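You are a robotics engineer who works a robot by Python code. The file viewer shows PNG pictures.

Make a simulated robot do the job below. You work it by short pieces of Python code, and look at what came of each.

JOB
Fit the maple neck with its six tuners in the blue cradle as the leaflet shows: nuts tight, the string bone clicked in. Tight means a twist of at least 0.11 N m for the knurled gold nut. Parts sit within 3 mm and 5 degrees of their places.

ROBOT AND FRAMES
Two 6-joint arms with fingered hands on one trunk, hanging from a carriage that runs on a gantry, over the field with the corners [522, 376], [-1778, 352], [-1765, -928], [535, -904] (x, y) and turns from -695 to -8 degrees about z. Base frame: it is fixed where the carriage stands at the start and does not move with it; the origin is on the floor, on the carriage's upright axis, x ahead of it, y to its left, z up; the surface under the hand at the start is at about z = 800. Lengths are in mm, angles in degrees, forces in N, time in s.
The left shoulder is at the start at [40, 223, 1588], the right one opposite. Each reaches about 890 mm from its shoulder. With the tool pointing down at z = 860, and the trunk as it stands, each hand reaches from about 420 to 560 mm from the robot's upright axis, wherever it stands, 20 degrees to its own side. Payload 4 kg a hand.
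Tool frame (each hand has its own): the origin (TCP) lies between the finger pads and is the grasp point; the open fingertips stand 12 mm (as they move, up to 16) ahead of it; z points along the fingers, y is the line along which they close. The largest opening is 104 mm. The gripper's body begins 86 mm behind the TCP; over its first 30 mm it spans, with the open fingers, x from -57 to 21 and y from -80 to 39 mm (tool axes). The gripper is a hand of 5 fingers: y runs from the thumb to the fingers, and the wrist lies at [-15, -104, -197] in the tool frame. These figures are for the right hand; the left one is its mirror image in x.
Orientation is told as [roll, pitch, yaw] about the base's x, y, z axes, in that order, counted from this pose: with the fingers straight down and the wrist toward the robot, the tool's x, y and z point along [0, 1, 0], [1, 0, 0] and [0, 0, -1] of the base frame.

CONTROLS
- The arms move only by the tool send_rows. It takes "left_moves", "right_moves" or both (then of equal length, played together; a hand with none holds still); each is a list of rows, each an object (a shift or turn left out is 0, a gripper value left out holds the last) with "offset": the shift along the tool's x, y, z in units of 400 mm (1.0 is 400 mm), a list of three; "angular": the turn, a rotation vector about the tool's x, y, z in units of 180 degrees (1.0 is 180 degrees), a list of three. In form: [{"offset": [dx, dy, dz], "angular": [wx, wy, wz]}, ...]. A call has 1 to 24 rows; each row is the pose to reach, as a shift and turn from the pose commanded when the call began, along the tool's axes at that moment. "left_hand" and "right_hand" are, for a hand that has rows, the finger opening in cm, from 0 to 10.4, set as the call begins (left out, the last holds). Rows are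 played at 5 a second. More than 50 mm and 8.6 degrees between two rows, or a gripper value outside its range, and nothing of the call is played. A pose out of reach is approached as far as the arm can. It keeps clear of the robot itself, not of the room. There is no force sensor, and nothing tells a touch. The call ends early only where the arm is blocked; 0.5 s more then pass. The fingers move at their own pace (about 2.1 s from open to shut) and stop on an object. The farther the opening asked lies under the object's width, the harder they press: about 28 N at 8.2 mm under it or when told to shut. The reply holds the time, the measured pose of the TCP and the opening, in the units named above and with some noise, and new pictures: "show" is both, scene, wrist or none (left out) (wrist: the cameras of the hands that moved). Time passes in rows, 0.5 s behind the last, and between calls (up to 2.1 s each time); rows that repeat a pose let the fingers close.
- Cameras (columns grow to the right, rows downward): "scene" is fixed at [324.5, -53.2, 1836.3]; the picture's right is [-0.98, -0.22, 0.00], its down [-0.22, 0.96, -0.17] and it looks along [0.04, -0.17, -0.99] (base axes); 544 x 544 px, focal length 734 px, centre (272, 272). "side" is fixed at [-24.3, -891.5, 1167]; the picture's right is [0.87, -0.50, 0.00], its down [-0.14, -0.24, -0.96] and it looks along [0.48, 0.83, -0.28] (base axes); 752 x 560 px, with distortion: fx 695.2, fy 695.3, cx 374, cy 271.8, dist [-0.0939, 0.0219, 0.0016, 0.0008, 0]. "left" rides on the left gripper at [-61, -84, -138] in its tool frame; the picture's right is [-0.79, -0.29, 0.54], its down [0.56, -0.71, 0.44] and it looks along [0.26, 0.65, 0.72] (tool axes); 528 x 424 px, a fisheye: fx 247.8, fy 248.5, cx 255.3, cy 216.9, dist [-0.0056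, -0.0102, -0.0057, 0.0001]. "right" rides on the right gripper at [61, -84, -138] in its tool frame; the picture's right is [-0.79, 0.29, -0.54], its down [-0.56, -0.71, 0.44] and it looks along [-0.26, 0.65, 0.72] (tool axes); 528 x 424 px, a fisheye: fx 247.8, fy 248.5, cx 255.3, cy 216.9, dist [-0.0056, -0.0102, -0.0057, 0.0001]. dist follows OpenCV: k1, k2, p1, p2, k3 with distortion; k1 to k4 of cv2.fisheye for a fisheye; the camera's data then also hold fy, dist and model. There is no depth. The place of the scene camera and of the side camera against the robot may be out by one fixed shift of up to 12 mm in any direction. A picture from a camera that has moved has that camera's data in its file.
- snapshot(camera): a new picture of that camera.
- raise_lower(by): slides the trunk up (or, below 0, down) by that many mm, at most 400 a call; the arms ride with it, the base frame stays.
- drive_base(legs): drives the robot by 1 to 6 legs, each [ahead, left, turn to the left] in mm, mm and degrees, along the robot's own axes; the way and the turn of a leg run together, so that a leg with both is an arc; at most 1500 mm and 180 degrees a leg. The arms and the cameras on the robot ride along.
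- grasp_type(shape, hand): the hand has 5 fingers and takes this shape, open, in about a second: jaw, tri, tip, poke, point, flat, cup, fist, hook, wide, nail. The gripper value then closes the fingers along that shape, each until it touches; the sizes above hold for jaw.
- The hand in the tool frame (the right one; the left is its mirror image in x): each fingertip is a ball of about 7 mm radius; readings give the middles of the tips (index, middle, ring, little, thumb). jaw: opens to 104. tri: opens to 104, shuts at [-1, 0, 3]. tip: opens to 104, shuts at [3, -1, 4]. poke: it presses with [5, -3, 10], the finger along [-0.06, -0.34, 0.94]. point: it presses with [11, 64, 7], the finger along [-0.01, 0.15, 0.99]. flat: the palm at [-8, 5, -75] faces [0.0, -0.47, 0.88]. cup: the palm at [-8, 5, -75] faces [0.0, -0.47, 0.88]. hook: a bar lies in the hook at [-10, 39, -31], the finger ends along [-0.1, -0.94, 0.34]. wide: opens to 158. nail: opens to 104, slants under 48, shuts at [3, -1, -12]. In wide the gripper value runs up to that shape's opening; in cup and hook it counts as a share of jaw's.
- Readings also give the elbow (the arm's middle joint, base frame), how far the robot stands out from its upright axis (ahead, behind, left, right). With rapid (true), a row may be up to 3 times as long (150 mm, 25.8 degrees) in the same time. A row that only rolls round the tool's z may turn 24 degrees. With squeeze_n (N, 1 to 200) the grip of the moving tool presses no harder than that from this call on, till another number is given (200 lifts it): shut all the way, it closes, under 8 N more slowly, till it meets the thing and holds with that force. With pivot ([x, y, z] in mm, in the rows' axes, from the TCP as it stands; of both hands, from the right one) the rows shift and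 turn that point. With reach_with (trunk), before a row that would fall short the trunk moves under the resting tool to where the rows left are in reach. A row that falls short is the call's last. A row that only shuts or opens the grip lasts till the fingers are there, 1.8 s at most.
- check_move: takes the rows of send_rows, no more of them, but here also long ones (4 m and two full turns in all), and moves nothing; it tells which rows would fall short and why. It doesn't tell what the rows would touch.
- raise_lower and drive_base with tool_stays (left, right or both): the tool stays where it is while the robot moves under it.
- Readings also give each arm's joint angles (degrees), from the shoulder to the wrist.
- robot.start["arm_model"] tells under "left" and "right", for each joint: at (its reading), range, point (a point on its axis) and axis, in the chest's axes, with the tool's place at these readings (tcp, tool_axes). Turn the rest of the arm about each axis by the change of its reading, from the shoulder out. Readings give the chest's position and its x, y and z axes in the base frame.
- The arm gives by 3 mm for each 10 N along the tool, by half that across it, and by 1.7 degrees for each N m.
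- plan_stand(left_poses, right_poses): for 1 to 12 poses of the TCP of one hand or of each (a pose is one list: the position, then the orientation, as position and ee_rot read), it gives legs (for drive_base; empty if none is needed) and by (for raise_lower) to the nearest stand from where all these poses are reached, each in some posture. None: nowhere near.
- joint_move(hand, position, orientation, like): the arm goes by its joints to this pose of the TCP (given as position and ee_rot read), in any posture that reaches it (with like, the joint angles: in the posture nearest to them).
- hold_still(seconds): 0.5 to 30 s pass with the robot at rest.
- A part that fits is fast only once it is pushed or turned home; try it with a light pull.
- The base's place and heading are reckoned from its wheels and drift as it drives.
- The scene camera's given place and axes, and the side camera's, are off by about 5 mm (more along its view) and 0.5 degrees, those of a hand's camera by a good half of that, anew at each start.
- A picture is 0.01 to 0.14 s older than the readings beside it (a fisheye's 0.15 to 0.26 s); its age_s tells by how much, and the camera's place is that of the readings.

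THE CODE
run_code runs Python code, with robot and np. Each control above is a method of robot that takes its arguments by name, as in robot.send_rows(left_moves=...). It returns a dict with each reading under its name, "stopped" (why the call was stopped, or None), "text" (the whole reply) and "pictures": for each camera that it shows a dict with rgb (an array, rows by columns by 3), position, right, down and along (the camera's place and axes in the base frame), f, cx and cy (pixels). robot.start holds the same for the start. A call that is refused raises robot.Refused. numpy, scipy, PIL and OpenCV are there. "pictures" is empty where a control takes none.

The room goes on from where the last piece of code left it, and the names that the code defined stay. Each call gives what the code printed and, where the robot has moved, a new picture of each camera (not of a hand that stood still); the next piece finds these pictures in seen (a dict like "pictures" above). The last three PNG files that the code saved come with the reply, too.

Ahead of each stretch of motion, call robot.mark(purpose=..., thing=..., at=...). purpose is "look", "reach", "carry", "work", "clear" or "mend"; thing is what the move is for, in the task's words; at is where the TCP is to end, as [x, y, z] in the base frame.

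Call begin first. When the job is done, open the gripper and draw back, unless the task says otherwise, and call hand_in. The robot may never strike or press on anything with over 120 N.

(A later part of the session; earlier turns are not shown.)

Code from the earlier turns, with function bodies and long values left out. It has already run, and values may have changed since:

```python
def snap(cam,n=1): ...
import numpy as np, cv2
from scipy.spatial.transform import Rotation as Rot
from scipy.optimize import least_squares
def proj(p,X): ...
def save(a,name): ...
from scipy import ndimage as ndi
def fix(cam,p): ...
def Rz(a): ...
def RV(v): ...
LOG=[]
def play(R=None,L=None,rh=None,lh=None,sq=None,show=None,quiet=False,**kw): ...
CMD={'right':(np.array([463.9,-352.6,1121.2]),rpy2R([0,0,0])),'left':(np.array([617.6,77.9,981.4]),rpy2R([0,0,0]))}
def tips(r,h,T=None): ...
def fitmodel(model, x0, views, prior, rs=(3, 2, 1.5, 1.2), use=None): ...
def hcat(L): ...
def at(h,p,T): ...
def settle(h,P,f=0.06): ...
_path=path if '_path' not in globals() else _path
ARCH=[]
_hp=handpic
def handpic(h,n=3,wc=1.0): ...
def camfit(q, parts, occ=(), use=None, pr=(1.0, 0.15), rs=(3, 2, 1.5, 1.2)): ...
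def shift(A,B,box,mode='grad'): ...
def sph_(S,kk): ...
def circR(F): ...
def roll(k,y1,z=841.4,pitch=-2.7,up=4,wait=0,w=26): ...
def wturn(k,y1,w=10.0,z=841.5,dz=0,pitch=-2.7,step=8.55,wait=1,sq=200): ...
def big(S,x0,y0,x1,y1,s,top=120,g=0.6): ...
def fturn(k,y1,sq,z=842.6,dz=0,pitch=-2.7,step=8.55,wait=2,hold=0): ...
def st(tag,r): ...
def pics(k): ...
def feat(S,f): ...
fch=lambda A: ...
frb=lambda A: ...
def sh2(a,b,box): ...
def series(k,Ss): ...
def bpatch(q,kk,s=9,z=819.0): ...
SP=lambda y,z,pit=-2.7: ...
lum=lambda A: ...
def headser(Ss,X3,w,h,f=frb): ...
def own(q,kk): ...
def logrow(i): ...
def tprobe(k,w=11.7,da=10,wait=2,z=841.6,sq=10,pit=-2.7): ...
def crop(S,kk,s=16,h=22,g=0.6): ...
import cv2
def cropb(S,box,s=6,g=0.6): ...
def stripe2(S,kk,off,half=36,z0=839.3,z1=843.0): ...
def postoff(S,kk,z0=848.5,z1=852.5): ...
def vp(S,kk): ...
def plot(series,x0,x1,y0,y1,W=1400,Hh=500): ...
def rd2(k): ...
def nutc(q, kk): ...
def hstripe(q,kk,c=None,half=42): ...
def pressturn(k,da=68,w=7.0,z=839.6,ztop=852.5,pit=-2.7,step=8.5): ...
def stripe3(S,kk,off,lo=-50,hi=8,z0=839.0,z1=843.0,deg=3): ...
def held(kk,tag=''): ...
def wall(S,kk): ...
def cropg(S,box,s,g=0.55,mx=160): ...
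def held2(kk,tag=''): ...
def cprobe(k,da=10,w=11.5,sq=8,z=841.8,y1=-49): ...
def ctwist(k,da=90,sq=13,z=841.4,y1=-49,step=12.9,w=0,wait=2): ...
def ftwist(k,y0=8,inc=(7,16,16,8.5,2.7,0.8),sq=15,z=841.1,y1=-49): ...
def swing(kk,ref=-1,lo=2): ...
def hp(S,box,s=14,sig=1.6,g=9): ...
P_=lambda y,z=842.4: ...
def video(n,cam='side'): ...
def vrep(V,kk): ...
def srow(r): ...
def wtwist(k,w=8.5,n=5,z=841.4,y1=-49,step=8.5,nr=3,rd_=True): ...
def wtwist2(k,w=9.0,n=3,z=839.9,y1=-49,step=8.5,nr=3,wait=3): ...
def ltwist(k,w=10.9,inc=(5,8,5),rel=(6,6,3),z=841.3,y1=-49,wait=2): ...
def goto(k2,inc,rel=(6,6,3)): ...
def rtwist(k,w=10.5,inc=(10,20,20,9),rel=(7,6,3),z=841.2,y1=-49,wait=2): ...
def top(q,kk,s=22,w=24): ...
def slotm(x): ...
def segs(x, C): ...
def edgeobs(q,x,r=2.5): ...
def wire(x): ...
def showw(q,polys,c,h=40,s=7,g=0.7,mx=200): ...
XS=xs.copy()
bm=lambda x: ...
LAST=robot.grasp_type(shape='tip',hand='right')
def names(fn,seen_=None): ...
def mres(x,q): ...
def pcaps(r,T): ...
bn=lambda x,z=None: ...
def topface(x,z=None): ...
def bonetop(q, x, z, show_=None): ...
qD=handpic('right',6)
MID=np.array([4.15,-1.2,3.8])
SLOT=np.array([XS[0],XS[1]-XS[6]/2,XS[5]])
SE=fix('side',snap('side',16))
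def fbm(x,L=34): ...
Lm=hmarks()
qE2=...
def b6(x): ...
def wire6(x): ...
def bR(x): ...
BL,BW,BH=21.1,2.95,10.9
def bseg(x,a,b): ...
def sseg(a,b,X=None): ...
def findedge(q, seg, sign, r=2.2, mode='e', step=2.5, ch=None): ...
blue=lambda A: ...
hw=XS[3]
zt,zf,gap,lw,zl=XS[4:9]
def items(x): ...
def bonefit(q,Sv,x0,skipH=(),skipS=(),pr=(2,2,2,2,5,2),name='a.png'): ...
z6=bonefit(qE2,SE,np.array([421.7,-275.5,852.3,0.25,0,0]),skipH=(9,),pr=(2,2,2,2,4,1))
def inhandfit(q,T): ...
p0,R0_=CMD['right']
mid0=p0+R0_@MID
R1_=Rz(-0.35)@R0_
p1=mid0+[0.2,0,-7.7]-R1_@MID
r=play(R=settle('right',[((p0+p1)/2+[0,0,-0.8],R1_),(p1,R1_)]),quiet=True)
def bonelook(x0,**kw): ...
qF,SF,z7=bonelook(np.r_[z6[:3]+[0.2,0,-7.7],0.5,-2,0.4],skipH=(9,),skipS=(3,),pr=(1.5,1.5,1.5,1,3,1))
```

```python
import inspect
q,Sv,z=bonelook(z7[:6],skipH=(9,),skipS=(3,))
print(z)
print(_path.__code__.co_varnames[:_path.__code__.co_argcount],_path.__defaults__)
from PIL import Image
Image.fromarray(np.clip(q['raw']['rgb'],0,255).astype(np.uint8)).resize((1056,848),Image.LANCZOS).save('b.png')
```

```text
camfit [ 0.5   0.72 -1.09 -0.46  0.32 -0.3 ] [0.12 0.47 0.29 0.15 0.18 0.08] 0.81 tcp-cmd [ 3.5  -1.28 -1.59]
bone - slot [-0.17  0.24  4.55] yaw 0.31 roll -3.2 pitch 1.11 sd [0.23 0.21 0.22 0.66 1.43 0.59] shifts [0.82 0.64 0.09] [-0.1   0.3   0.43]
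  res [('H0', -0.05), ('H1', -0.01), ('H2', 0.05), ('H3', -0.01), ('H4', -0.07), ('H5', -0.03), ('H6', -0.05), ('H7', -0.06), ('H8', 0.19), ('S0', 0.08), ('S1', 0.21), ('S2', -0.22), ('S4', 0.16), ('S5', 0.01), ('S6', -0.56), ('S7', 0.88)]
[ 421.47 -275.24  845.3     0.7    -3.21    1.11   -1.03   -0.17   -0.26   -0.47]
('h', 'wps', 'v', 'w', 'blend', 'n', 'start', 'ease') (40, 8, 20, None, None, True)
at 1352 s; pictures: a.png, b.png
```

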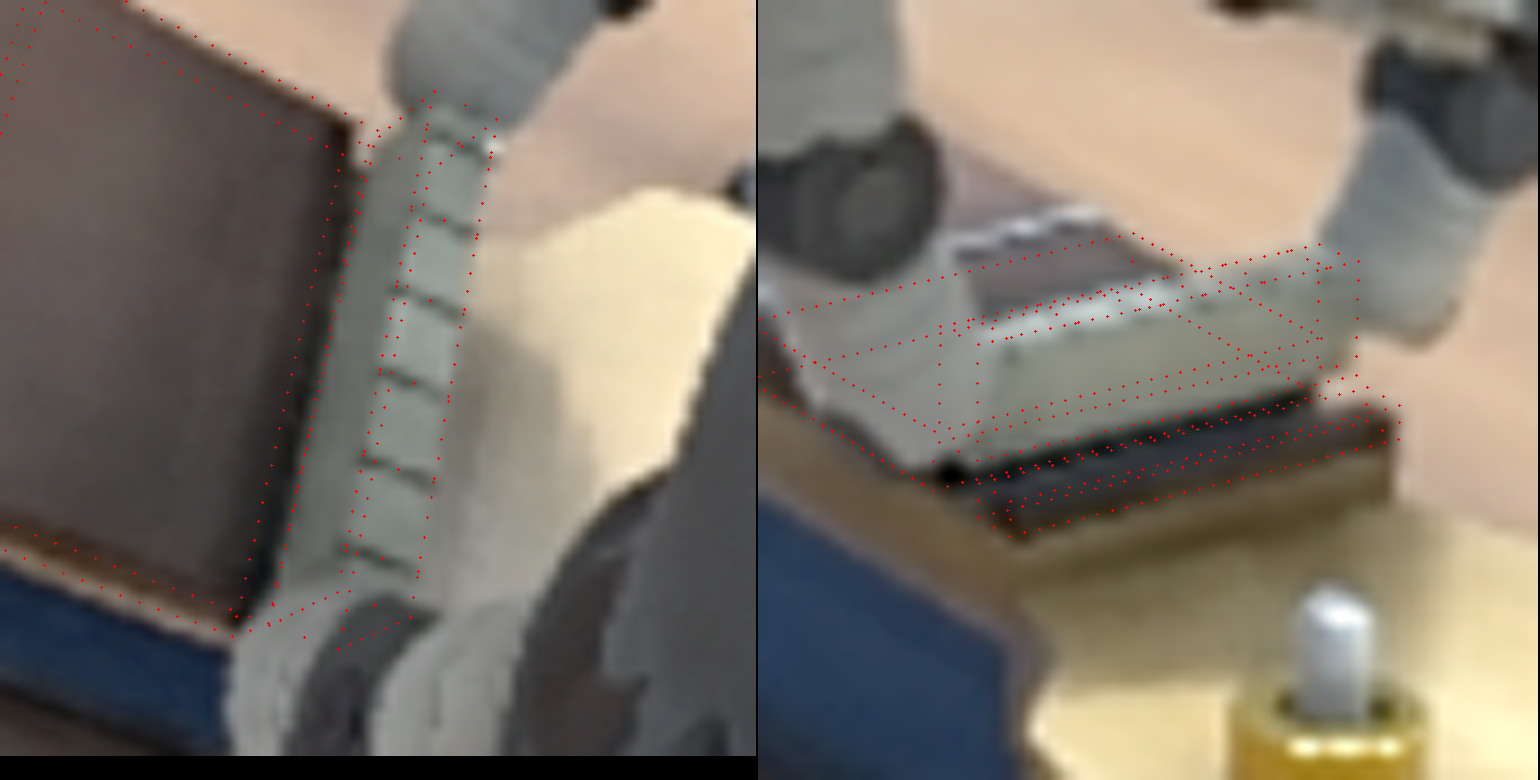

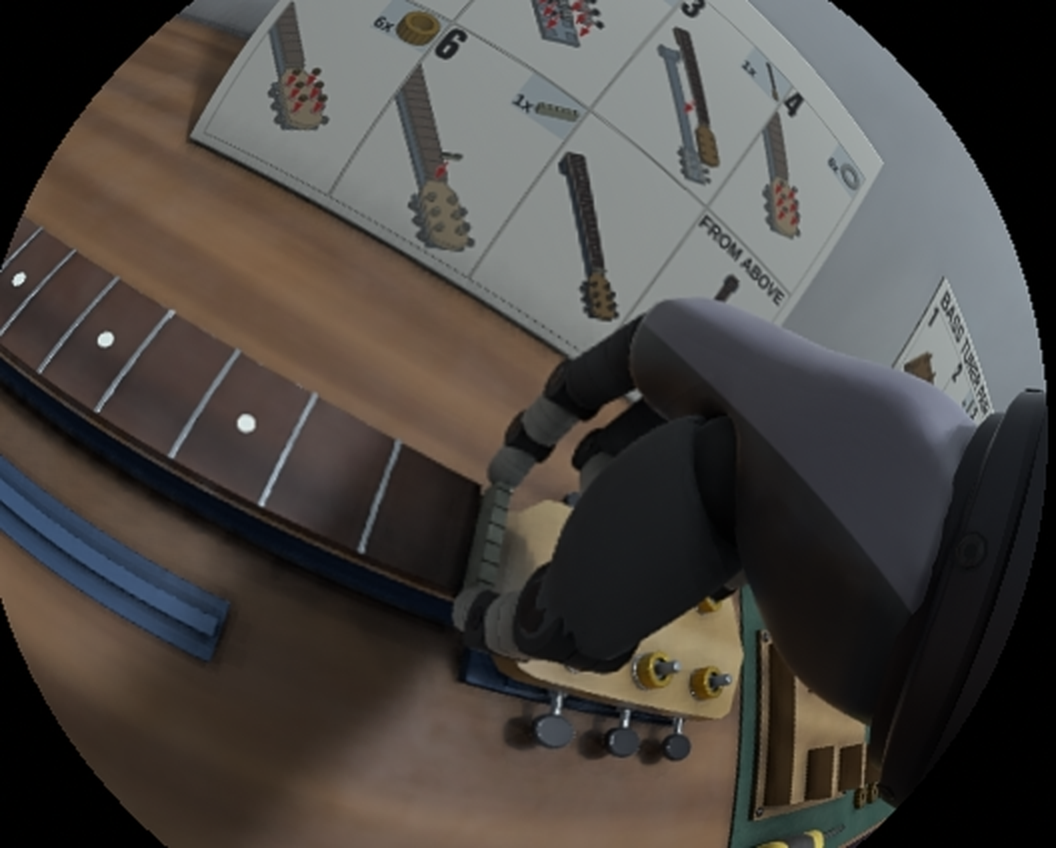

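```python
p0,R0=CMD['right']; pbone0=p0.copy()
tgt=p0+np.array([0,-0.15,-5.5])
robot.mark(purpose='carry',thing='string bone',at=[float(v) for v in tgt])
P=[(p0+(tgt-p0)*f,R0) for f in (0.2,0.45,0.7,0.9,1.0)]
r=play(R=P,quiet=True)
print(LAST['stopped'],LAST['right_position'],LAST['right_ee_rot'],LAST['right_gripper_width'],LAST['right_fingertips'][0],LAST['right_fingertips'][4])
x0=z[:6].copy(); x0[2]-=4.0
q,Sv,z8=bonelook(x0,skipH=(8,9,),skipS=(3,2))
print(z8)
```

```text
None [421.5, -281.1, 851.4] [-0.1, -1.1, -7.7] 37.0 [7.1, 21.5, 2.8] [-0.7, -26.9, 3.4]
camfit [ 1.26 -3.28 -4.69 -0.27  0.35  0.22] [0.14 0.16 0.27 0.14 0.16 0.08] 0.73 tcp-cmd [ 4.26 -5.28 -5.19]
bone - slot [-2.57  0.29  1.97] yaw 1.23 roll -5.3 pitch 3.76 sd [0.27 0.35 0.3  0.59 1.32 0.65] shifts [ 0.44 -0.5   0.47] [-0.6   0.66  0.42]
  res [('H0', -0.16), ('H1', 0.01), ('H2', -0.37), ('H3', -0.15), ('H4', -0.1), ('H5', 0.09), ('H6', 0.17), ('H7', 0.13), ('S0', -0.19), ('S1', 0.49), ('S4', -0.3), ('S5', 0.55), ('S6', -0.7), ('S7', 1.05)]
[ 419.07 -275.21  842.72    1.62   -5.28    3.76    0.05   -0.81   -0.87   -0.45]
at 1356 s; pictures: scene, right, side, a.png
```

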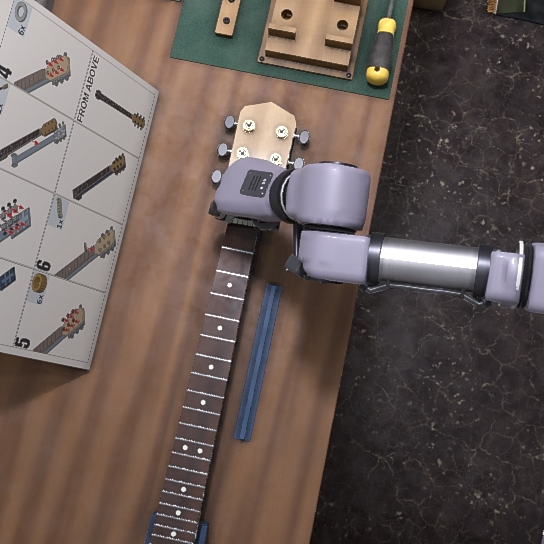

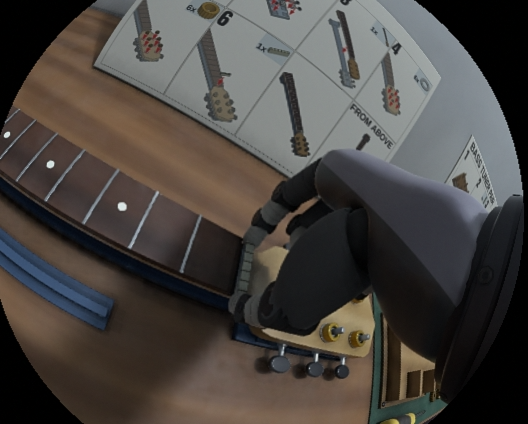

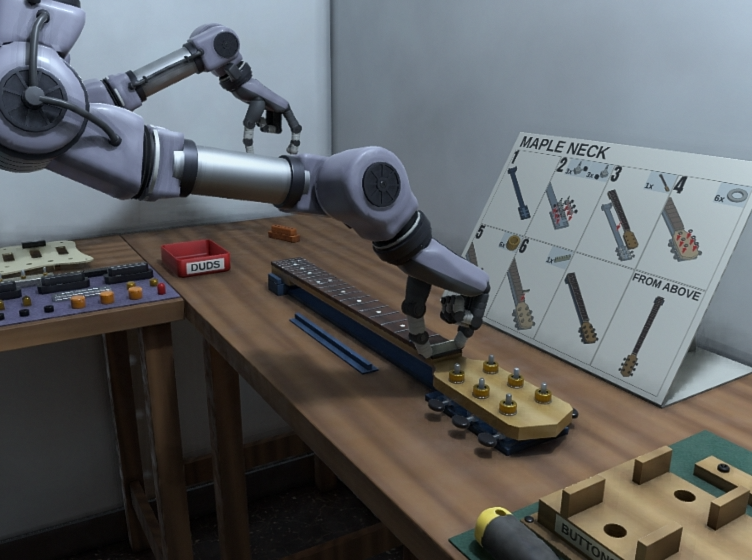

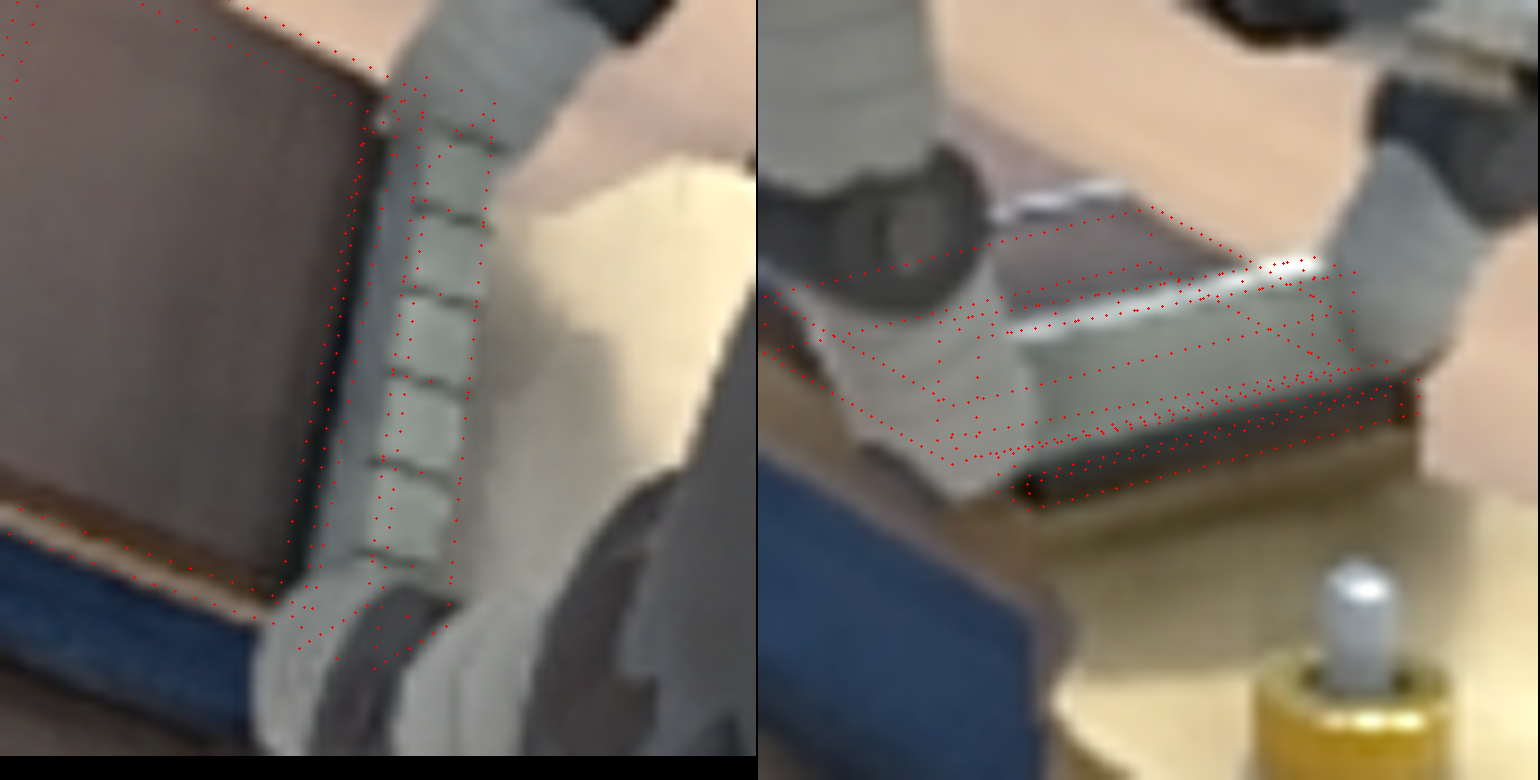

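```python
def big(rgb,box,s):
    im=Image.fromarray(np.clip(rgb,0,255).astype(np.uint8)).crop(box)
    return im.resize((im.width*s,im.height*s),Image.BICUBIC)
def stretch(im,g=0.7):
    a=np.asarray(im).astype(float)/255; return Image.fromarray((255*np.clip(a/np.percentile(a,99.5),0,1)**g).astype(np.uint8))
print(Sv.keys(), q.keys())
A=stretch(big(Sv['rgb'],(400,320,490,385),14)); A.save('a.png')
B=stretch(big(q['raw']['rgb'],(210,215,290,325),10)); B.save('b.png')
```

```text
dict_keys(['position', 'right', 'down', 'along', 'f', 'cx', 'cy', 'fy', 'dist', 'model', 'age_s', 'rgb', 'all']) dict_keys(['position', 'right', 'down', 'along', 'f', 'cx', 'cy', 'fy', 'dist', 'model', 'age_s', 'rgb', 'T', 'raw', 'h'])
at 1356 s; pictures: a.png, b.png
```

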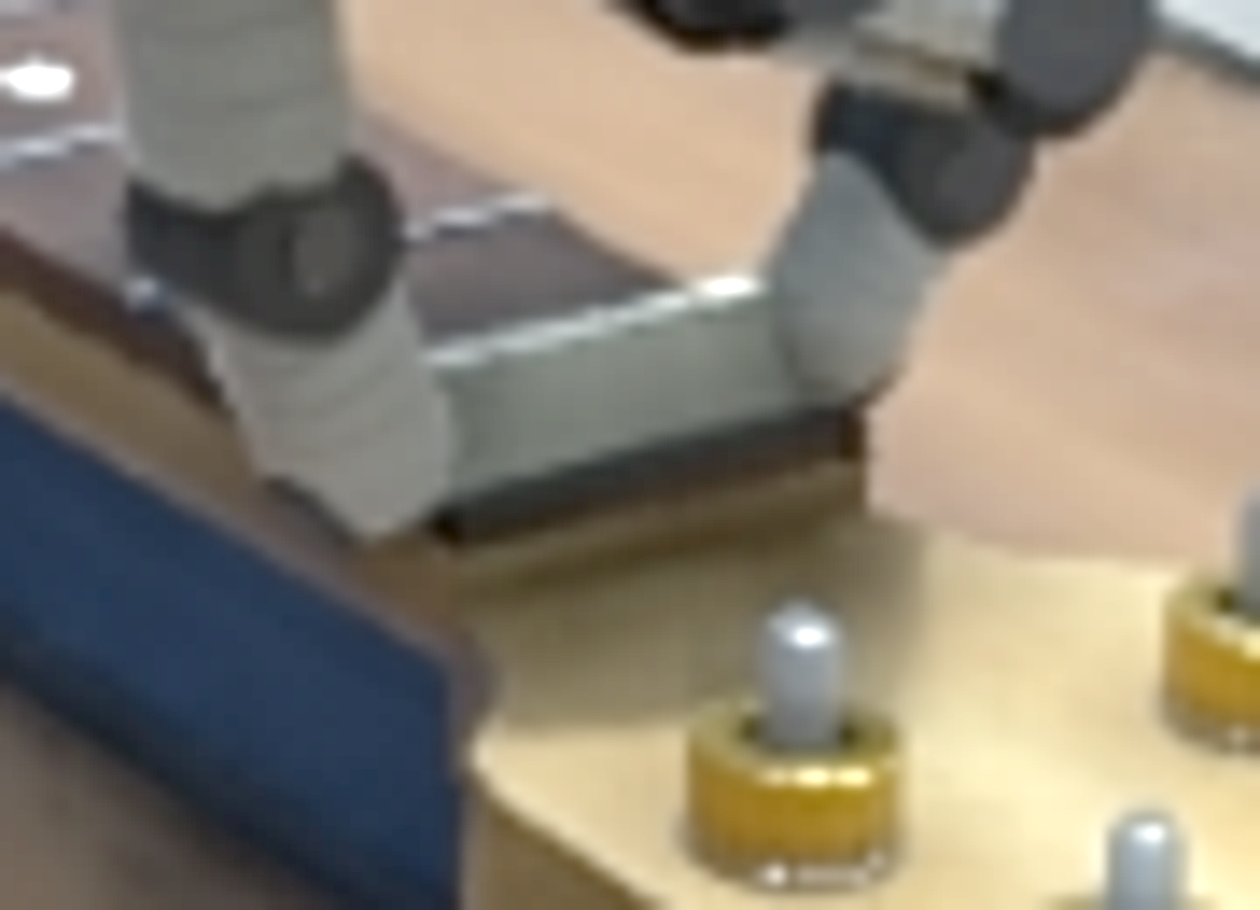

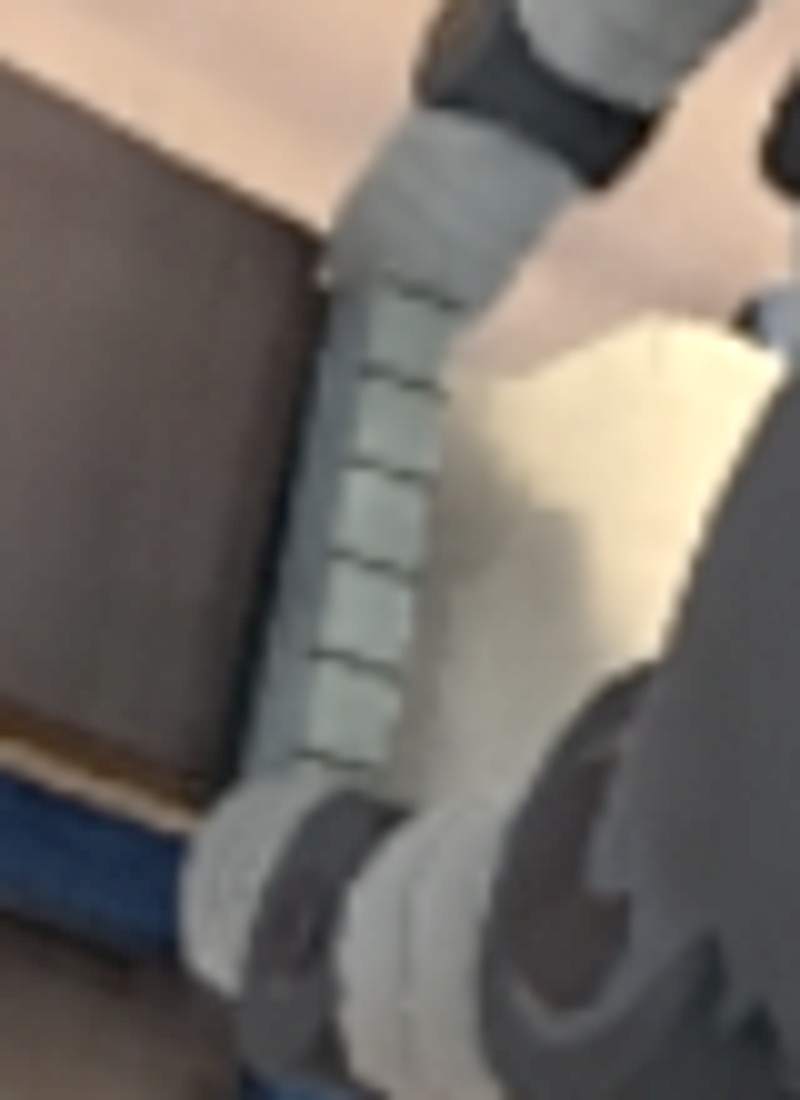

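```python
q8,S8=q,Sv
save(hcat([showw(q8,wire(XS),SLOT+[0,0,6],h=42,s=9,mx=150),showw(S8,wire(XS),SLOT+[0,0,4],h=30,s=13,mx=150)]),'a.png')
hp=lambda u,v:np.array([210+(u+0.5)/10-0.5,215+(v+0.5)/10-0.5]); sp=lambda u,v:np.array([400+(u+0.5)/14-0.5,320+(v+0.5)/14-0.5])
GL=[(385,277),(358,370),(343,463),(327,555),(310,652),(297,755)]; GR=[(462,303),(447,392),(432,482),(418,572),(402,678),None]
def BP(x,P): return np.array(P,float)@(Rz(x[3])@RV([x[4],x[5],0])).T+x[:3]
def ld(uv,p):
    d=uv[1]-uv[0]; d/=np.linalg.norm(d); return (p-uv[0])@np.array([-d[1],d[0]])
gs=np.linspace(17.5,-17.5,6)
def f(x):
    o=[]
    for g,a,b in zip(gs,GL,GR):
        o+=list(proj(q8,BP(x,[[g,2.92,10.9]]))[0]-hp(*a))
        if b: o+=list(proj(q8,BP(x,[[g,-2.92,10.9]]))[0]-hp(*b))
    e=proj(S8,BP(x,[[-21,-2.92,10.9],[21,-2.92,10.9]])); o+=[2*ld(e,sp(435,367)),2*ld(e,sp(760,297))]
    e=proj(S8,BP(x,[[-21,2.92,10.9],[21,2.92,10.9]])); o+=[2*ld(e,sp(425,350)),2*ld(e,sp(745,275))]
    return np.array(o)
s=least_squares(f,[421,-276,842,0,-10,0]); print(s.x,s.x[:3]-SLOT,np.sqrt(np.diag(np.linalg.inv(s.jac.T@s.jac)))*0.4,s.fun.round(1))
x8=s.x
save(hcat([showw(q8,wire6(x8),SLOT+[0,0,6],h=42,s=9,mx=150),showw(S8,wire6(x8),SLOT+[0,0,4],h=30,s=13,mx=150)]),'b.png')
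print(tips(LAST,'right',q8['T'])[[0,4]]-SLOT, q8['T'][0])
```

```text
[ 419.77 -276.81  843.23   -0.54  -11.46    0.71] [-1.87 -1.33  2.48] [0.12 0.36 0.13 0.38 1.84 0.37] [-0.5 -0.4 -0.1 -0.3  0.6 -0.7 -0.1 -0.3  0.4 -0.7 -0.   0.1  0.3 -0.1 -0.2  0.8  0.2  0.4 -0.2  0.4 -0.4  0.6  0.2  0.2  0.1 -0.8]
[[ 25.3   -4.52   1.67]
 [-23.68  -3.27   0.13]] [ 424.46 -282.99  844.82]
at 1356 s; pictures: a.png, b.png
```

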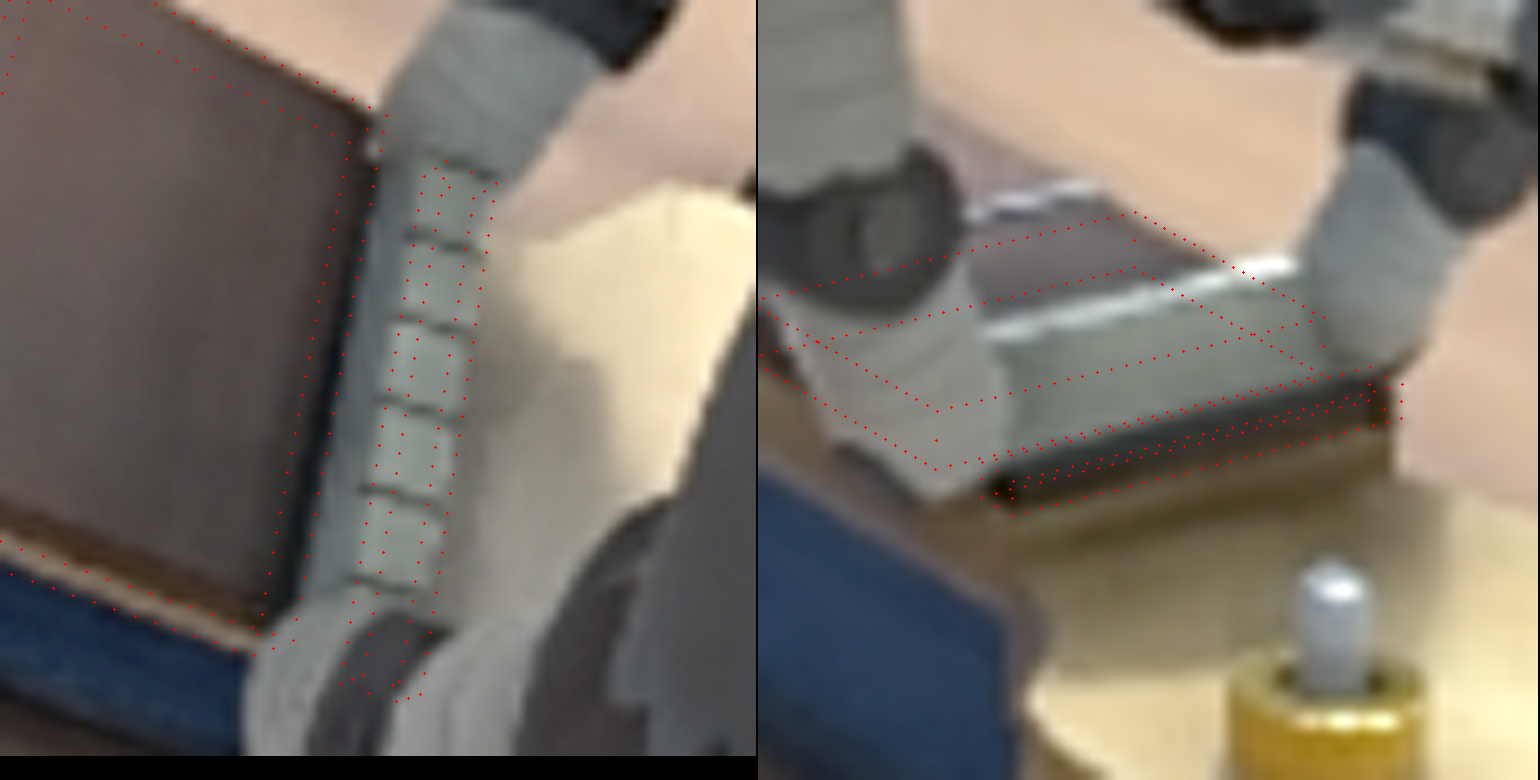

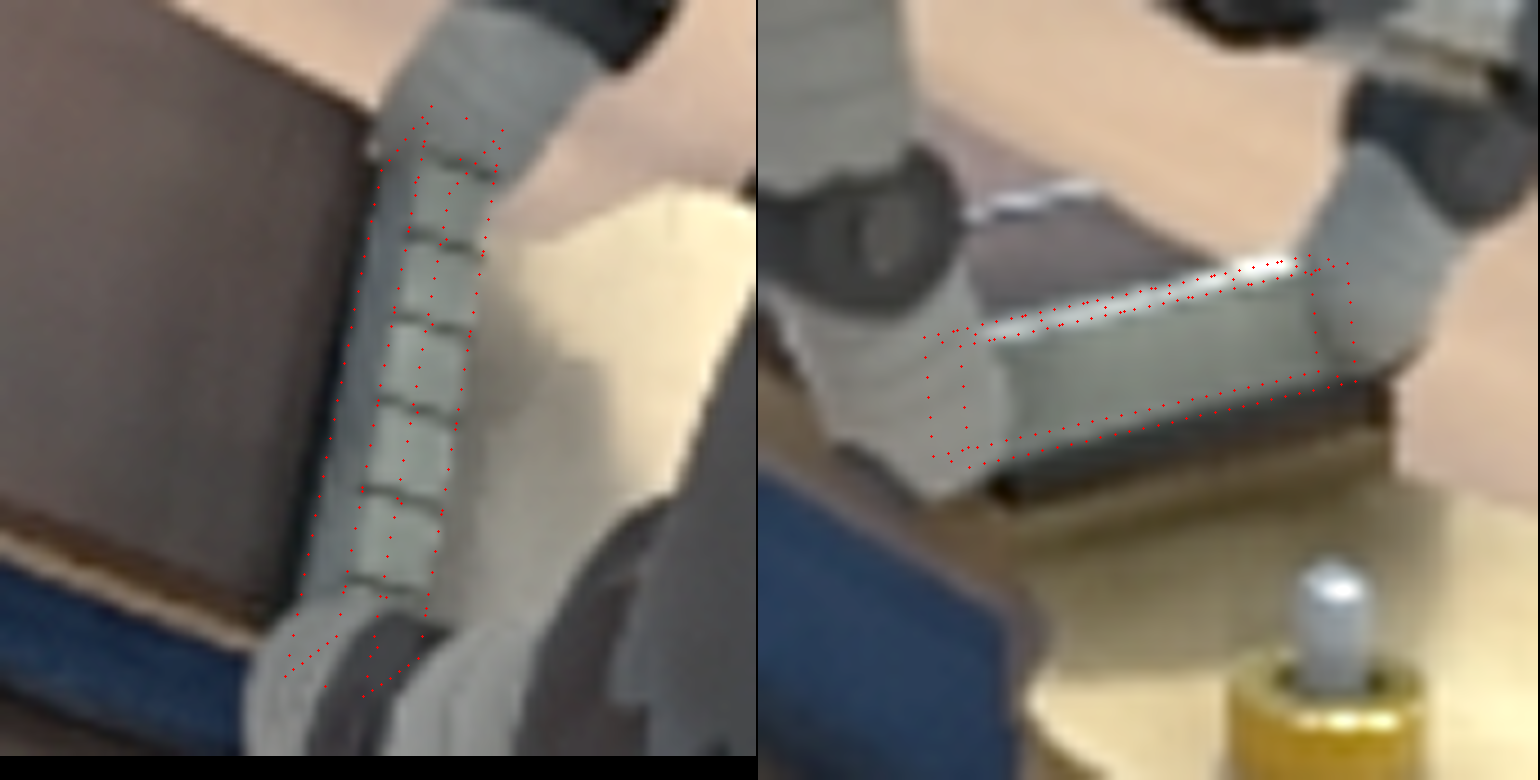

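```python
qq=handpic('right',16); print(qq['T'][0],qq['T'][0]-CMD['right'][0],np.degrees(Rot.from_matrix(qq['T'][1]@CMD['right'][1].T).as_rotvec()))
occ=pcaps(LAST,qq['T']); tp=tips(LAST,'right',qq['T']); occb=occ+[('c',tp[0]-[0,0,2.5],tp[4]-[0,0,2.5],9)]
T1=(qq['T'][0]+[3.1,0.5,-2.2],Rz(-0.5)@qq['T'][1]); q1=fix('right',at('right',qq['raw'],T1)); q1.update(T=T1,raw=qq['raw'],h='right')
q2=camfit(q1,Lm+fbm(XS),occb+[('c',np.array([422,-120,846.]),np.array([422,-100,846.]),35)],pr=(0.6,0.2),rs=(2.5,2,1.5,1.2))
print(len(Lm),[P.shape for P in Lm])
def hull_draw(q,parts,box,s):
    a=np.ascontiguousarray(cropg(q,box,s,0.7,170))
    for P in parts:
        uv=(proj(q,P)-np.array(box[:2])+0.5)*s-0.5
        hh=cv2.convexHull(uv.astype(np.float32)).reshape(-1,2)
        for i in range(len(hh)):
            p,r=hh[i],hh[(i+1)%len(hh)]
            for f_ in np.linspace(0,1,max(2,int(np.linalg.norm(r-p)/10))): cv2.circle(a,tuple(int(round(v)) for v in p+(r-p)*f_),1,(255,0,0),-1)
    return a
save(hull_draw(q1,Lm+fbm(XS),(150,190,390,390),5),'a.png'); save(hull_draw(q2,Lm+fbm(XS),(150,190,390,390),5),'b.png')
```

```text
[ 421.06 -280.08  850.98] [ 0.86 -2.38  0.97] [-0.2  -0.44 -2.68]
camfit [ 0.17 -0.89  1.15 -0.17  0.15 -0.03] [0.16 0.44 0.43 0.17 0.19 0.09] 0.59 tcp-cmd [ 4.13 -2.77 -0.08]
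24 [(128, 3), (128, 3), (128, 3), (128, 3), (128, 3), (128, 3), (128, 3), (128, 3), (128, 3), (128, 3), (128, 3), (128, 3), (128, 3), (128, 3), (128, 3), (128, 3), (128, 3), (128, 3), (128, 3), (128, 3), (128, 3), (128, 3), (128, 3), (128, 3)]
at 1357 s; pictures: a.png, b.png
```

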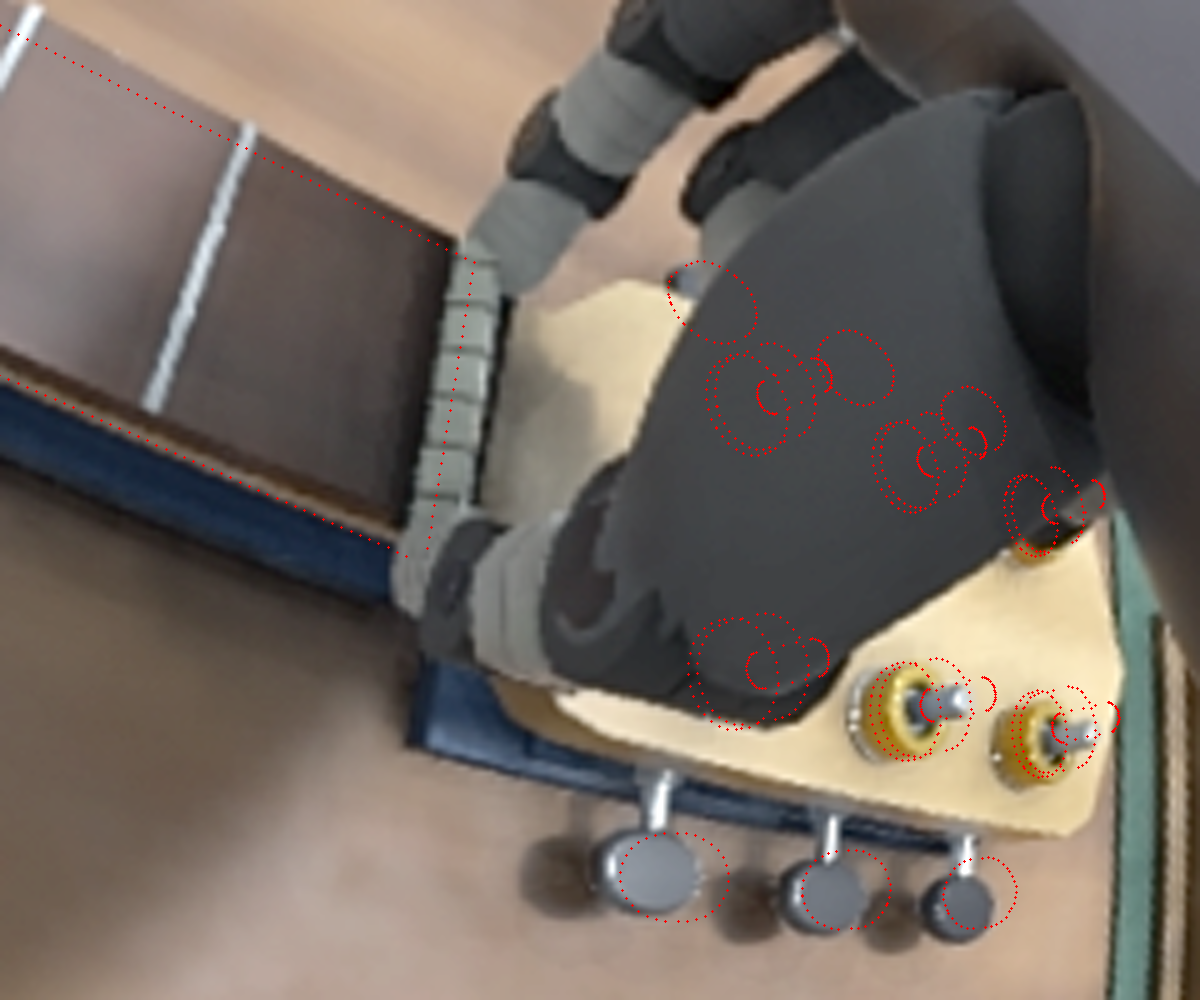

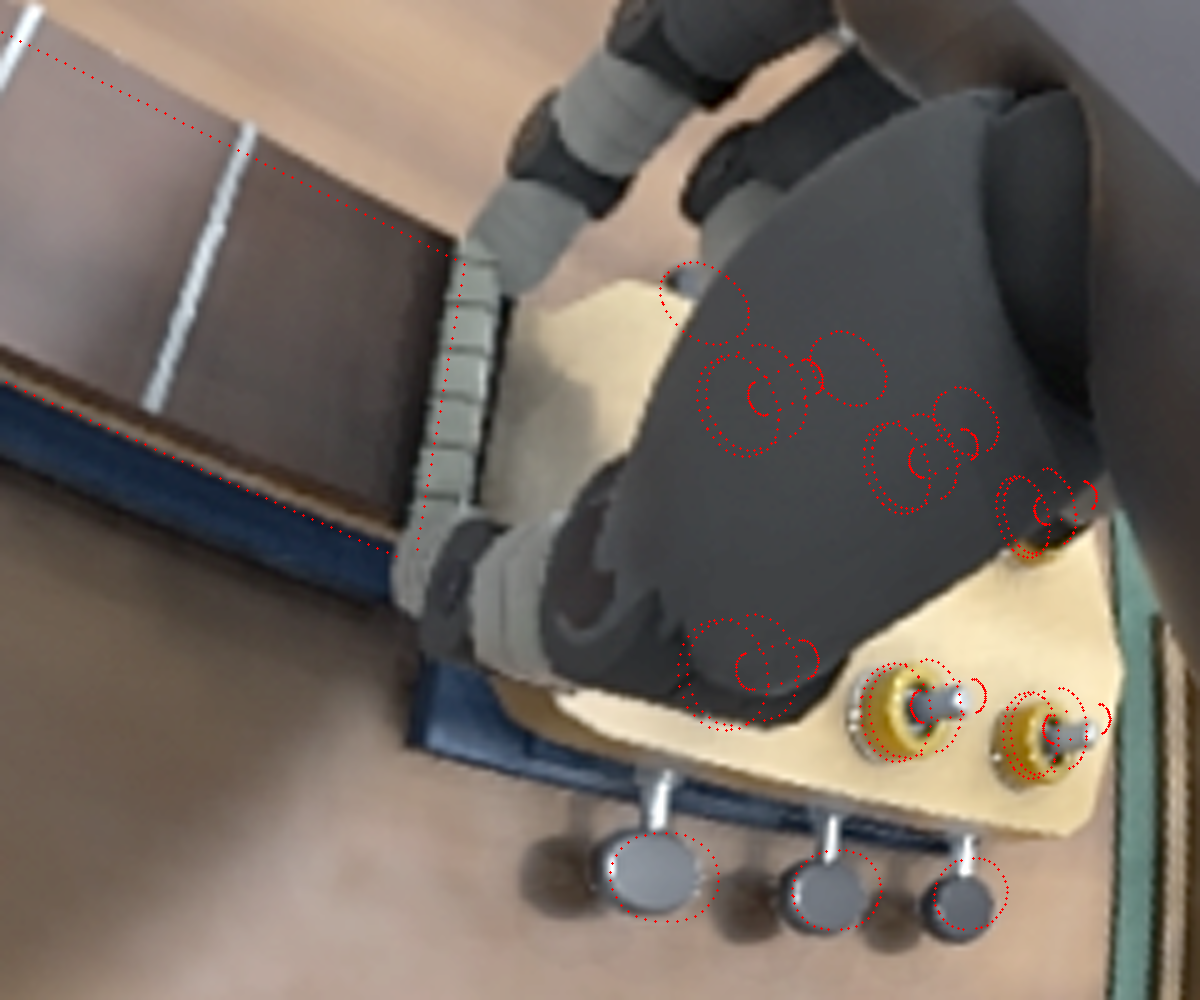

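```python
qq=handpic('right',16); Sv=fix('side',snap('side',16))
r=robot.snapshot(camera='right'); print({k:r[k] for k in r if k.startswith('right') or k=='clock'})
A=stretch(big(Sv['rgb'],(400,320,490,385),14)); A.save('a.png')
B=stretch(big(qq['raw']['rgb'],(210,215,290,325),10)); B.save('b.png')
```

```text
{}
at 1357 s; pictures: a.png, b.png
```

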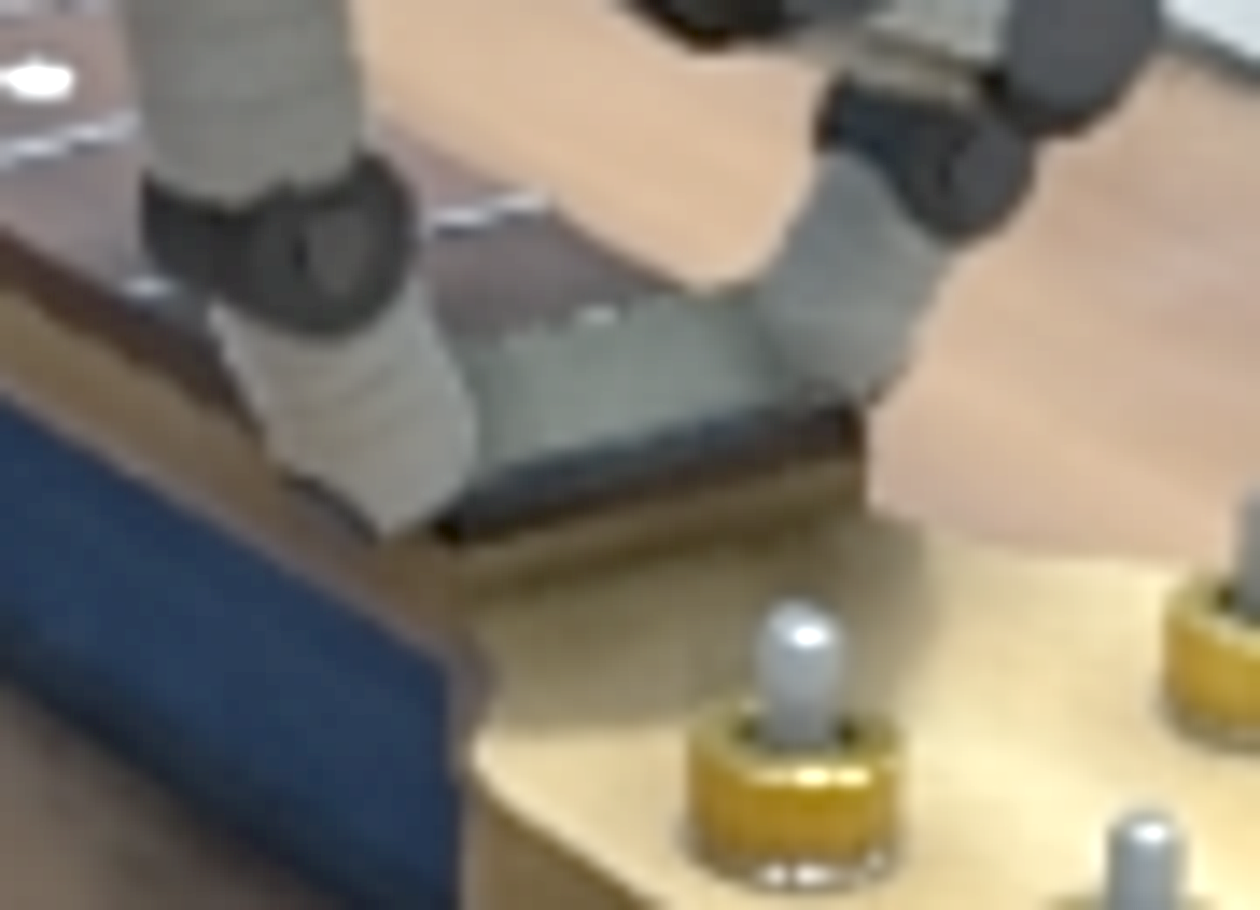

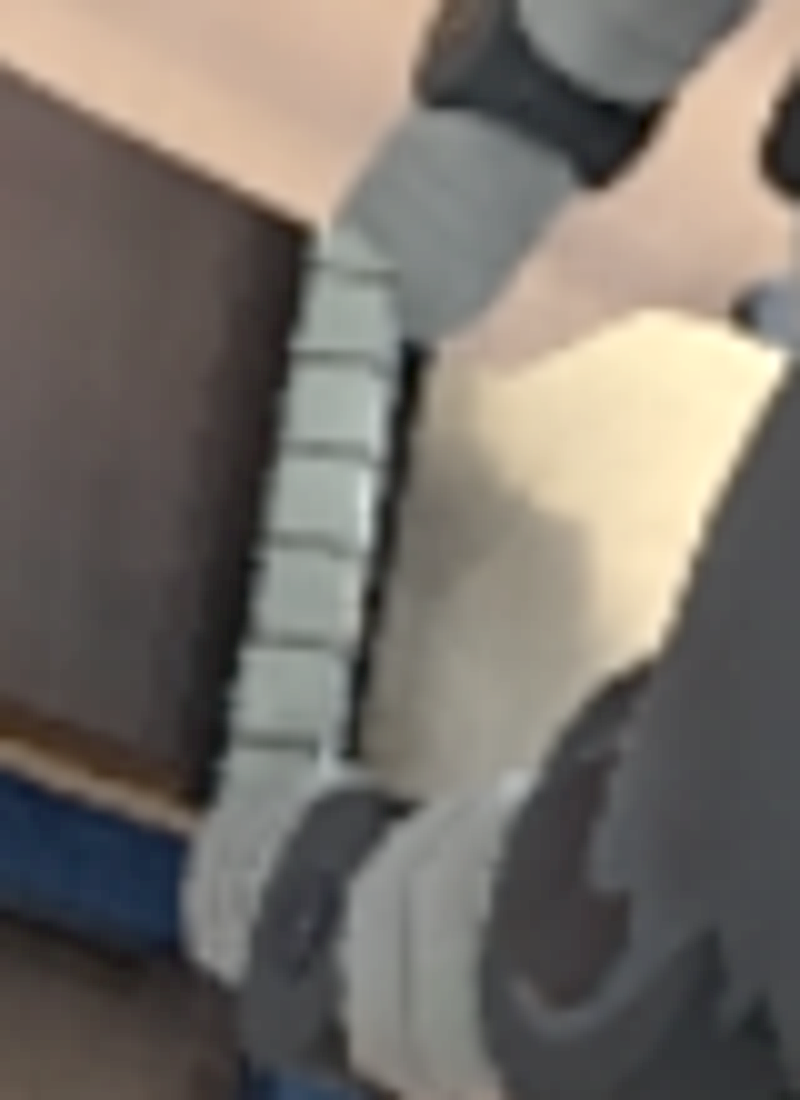

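```python
cands=[]
for k,v in list(globals().items()):
    if isinstance(v,dict) and 'rgb' in v and hasattr(v['rgb'],'shape'):
        cands.append((k,v['rgb'].shape[:2]))
print([k for k,s in cands if s==(560,752)]); print([k for k,s in cands if s==(544,544)])
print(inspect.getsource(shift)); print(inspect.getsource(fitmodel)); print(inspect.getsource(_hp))
save(hull_draw(Sv,Lm+fbm(XS),(400,320,590,460),7),'a.png')
print(len(ARCH),[ (a['T'][0].round(1)) for a in ARCH[-6:]])
```

```text
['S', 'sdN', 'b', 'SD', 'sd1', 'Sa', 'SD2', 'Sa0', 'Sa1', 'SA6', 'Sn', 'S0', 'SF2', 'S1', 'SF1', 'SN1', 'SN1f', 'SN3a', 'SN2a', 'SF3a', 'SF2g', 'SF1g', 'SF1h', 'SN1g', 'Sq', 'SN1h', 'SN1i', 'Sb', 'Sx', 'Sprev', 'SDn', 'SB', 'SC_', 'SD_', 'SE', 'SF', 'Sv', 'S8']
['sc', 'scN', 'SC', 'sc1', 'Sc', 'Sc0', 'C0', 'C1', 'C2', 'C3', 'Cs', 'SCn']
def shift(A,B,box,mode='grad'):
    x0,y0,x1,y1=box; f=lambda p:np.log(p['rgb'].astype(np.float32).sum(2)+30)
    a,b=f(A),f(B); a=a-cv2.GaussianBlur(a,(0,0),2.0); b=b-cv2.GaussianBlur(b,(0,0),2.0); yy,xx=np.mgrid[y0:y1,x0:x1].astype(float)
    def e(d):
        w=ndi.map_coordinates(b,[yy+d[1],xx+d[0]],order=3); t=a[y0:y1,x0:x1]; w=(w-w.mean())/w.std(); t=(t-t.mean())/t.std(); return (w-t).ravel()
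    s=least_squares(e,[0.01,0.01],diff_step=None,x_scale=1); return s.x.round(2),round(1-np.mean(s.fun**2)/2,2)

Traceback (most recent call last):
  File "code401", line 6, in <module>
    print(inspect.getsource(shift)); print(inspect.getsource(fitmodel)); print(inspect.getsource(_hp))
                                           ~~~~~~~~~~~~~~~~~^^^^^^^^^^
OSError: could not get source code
at 1357 s; pictures: none, as the robot has not moved
```

```python
for nm in ('SC_','SD_','SE','SF','S8'):
    A=globals()[nm]
    print(nm,[shift(A,Sv,b) for b in ((497,392,520,416),(532,382,555,405),(478,430,503,450),(272,256,312,280),(425,395,450,415),(520,135,610,165))])
save(hull_draw(Sv,Lm+fbm(XS),(400,320,590,460),7),'a.png')
print(len(ARCH),[ (a['T'][0].round(1)) for a in ARCH[-8:]])
```

```text
SC_ [(array([-0.24,  0.01]), np.float32(0.89)), (array([-0.2 , -0.07]), np.float32(0.95)), (array([-0.23, -0.15]), np.float32(0.95)), (array([0.12, 0.02]), np.float32(0.83)), (array([-0.11, -0.41]), np.float32(0.29)), (array([ 0., -0.]), np.float32(1.0))]
SD_ [(array([-0.24,  0.  ]), np.float32(0.9)), (array([-0.2 , -0.07]), np.float32(0.95)), (array([-0.22, -0.16]), np.float32(0.96)), (array([0.11, 0.02]), np.float32(0.83)), (array([ 0.64, -0.68]), np.float32(0.17)), (array([ 0., -0.]), np.float32(1.0))]
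SE [(array([-0.23, -0.01]), np.float32(0.91)), (array([-0.19, -0.08]), np.float32(0.95)), (array([-0.2 , -0.16]), np.float32(0.96)), (array([0.12, 0.02]), np.float32(0.83)), (array([-0.25, -0.14]), np.float32(0.97)), (array([ 0., -0.]), np.float32(1.0))]
SF [(array([-0.23, -0.01]), np.float32(0.91)), (array([-0.18, -0.07]), np.float32(0.95)), (array([-0.21, -0.17]), np.float32(0.96)), (array([0.11, 0.02]), np.float32(0.83)), (array([-0.25, -0.14]), np.float32(0.97)), (array([0., 0.]), np.float32(1.0))]
S8 [(array([-0.02,  0.05]), np.float32(0.97)), (array([-0.06, -0.03]), np.float32(0.99)), (array([-0.02, -0.02]), np.float32(0.99)), (array([0.06, 0.02]), np.float32(0.98)), (array([-0.03, -0.01]), np.float32(0.99)), (array([ 0., -0.]), np.float32(1.0))]
296 [array([ 305.5, -416.4,  811.5]), array([ 306.5, -415.2,  812.1]), array([ 421.4, -278.7,  863.2]), array([ 420.8, -278.7,  855.7]), array([ 420.8, -278.7,  855.7]), array([ 420.9, -280. ,  850.7]), array([ 421.1, -280.1,  851. ]), array([ 421.1, -280.1,  851. ])]
at 1357 s; pictures: a.png
```

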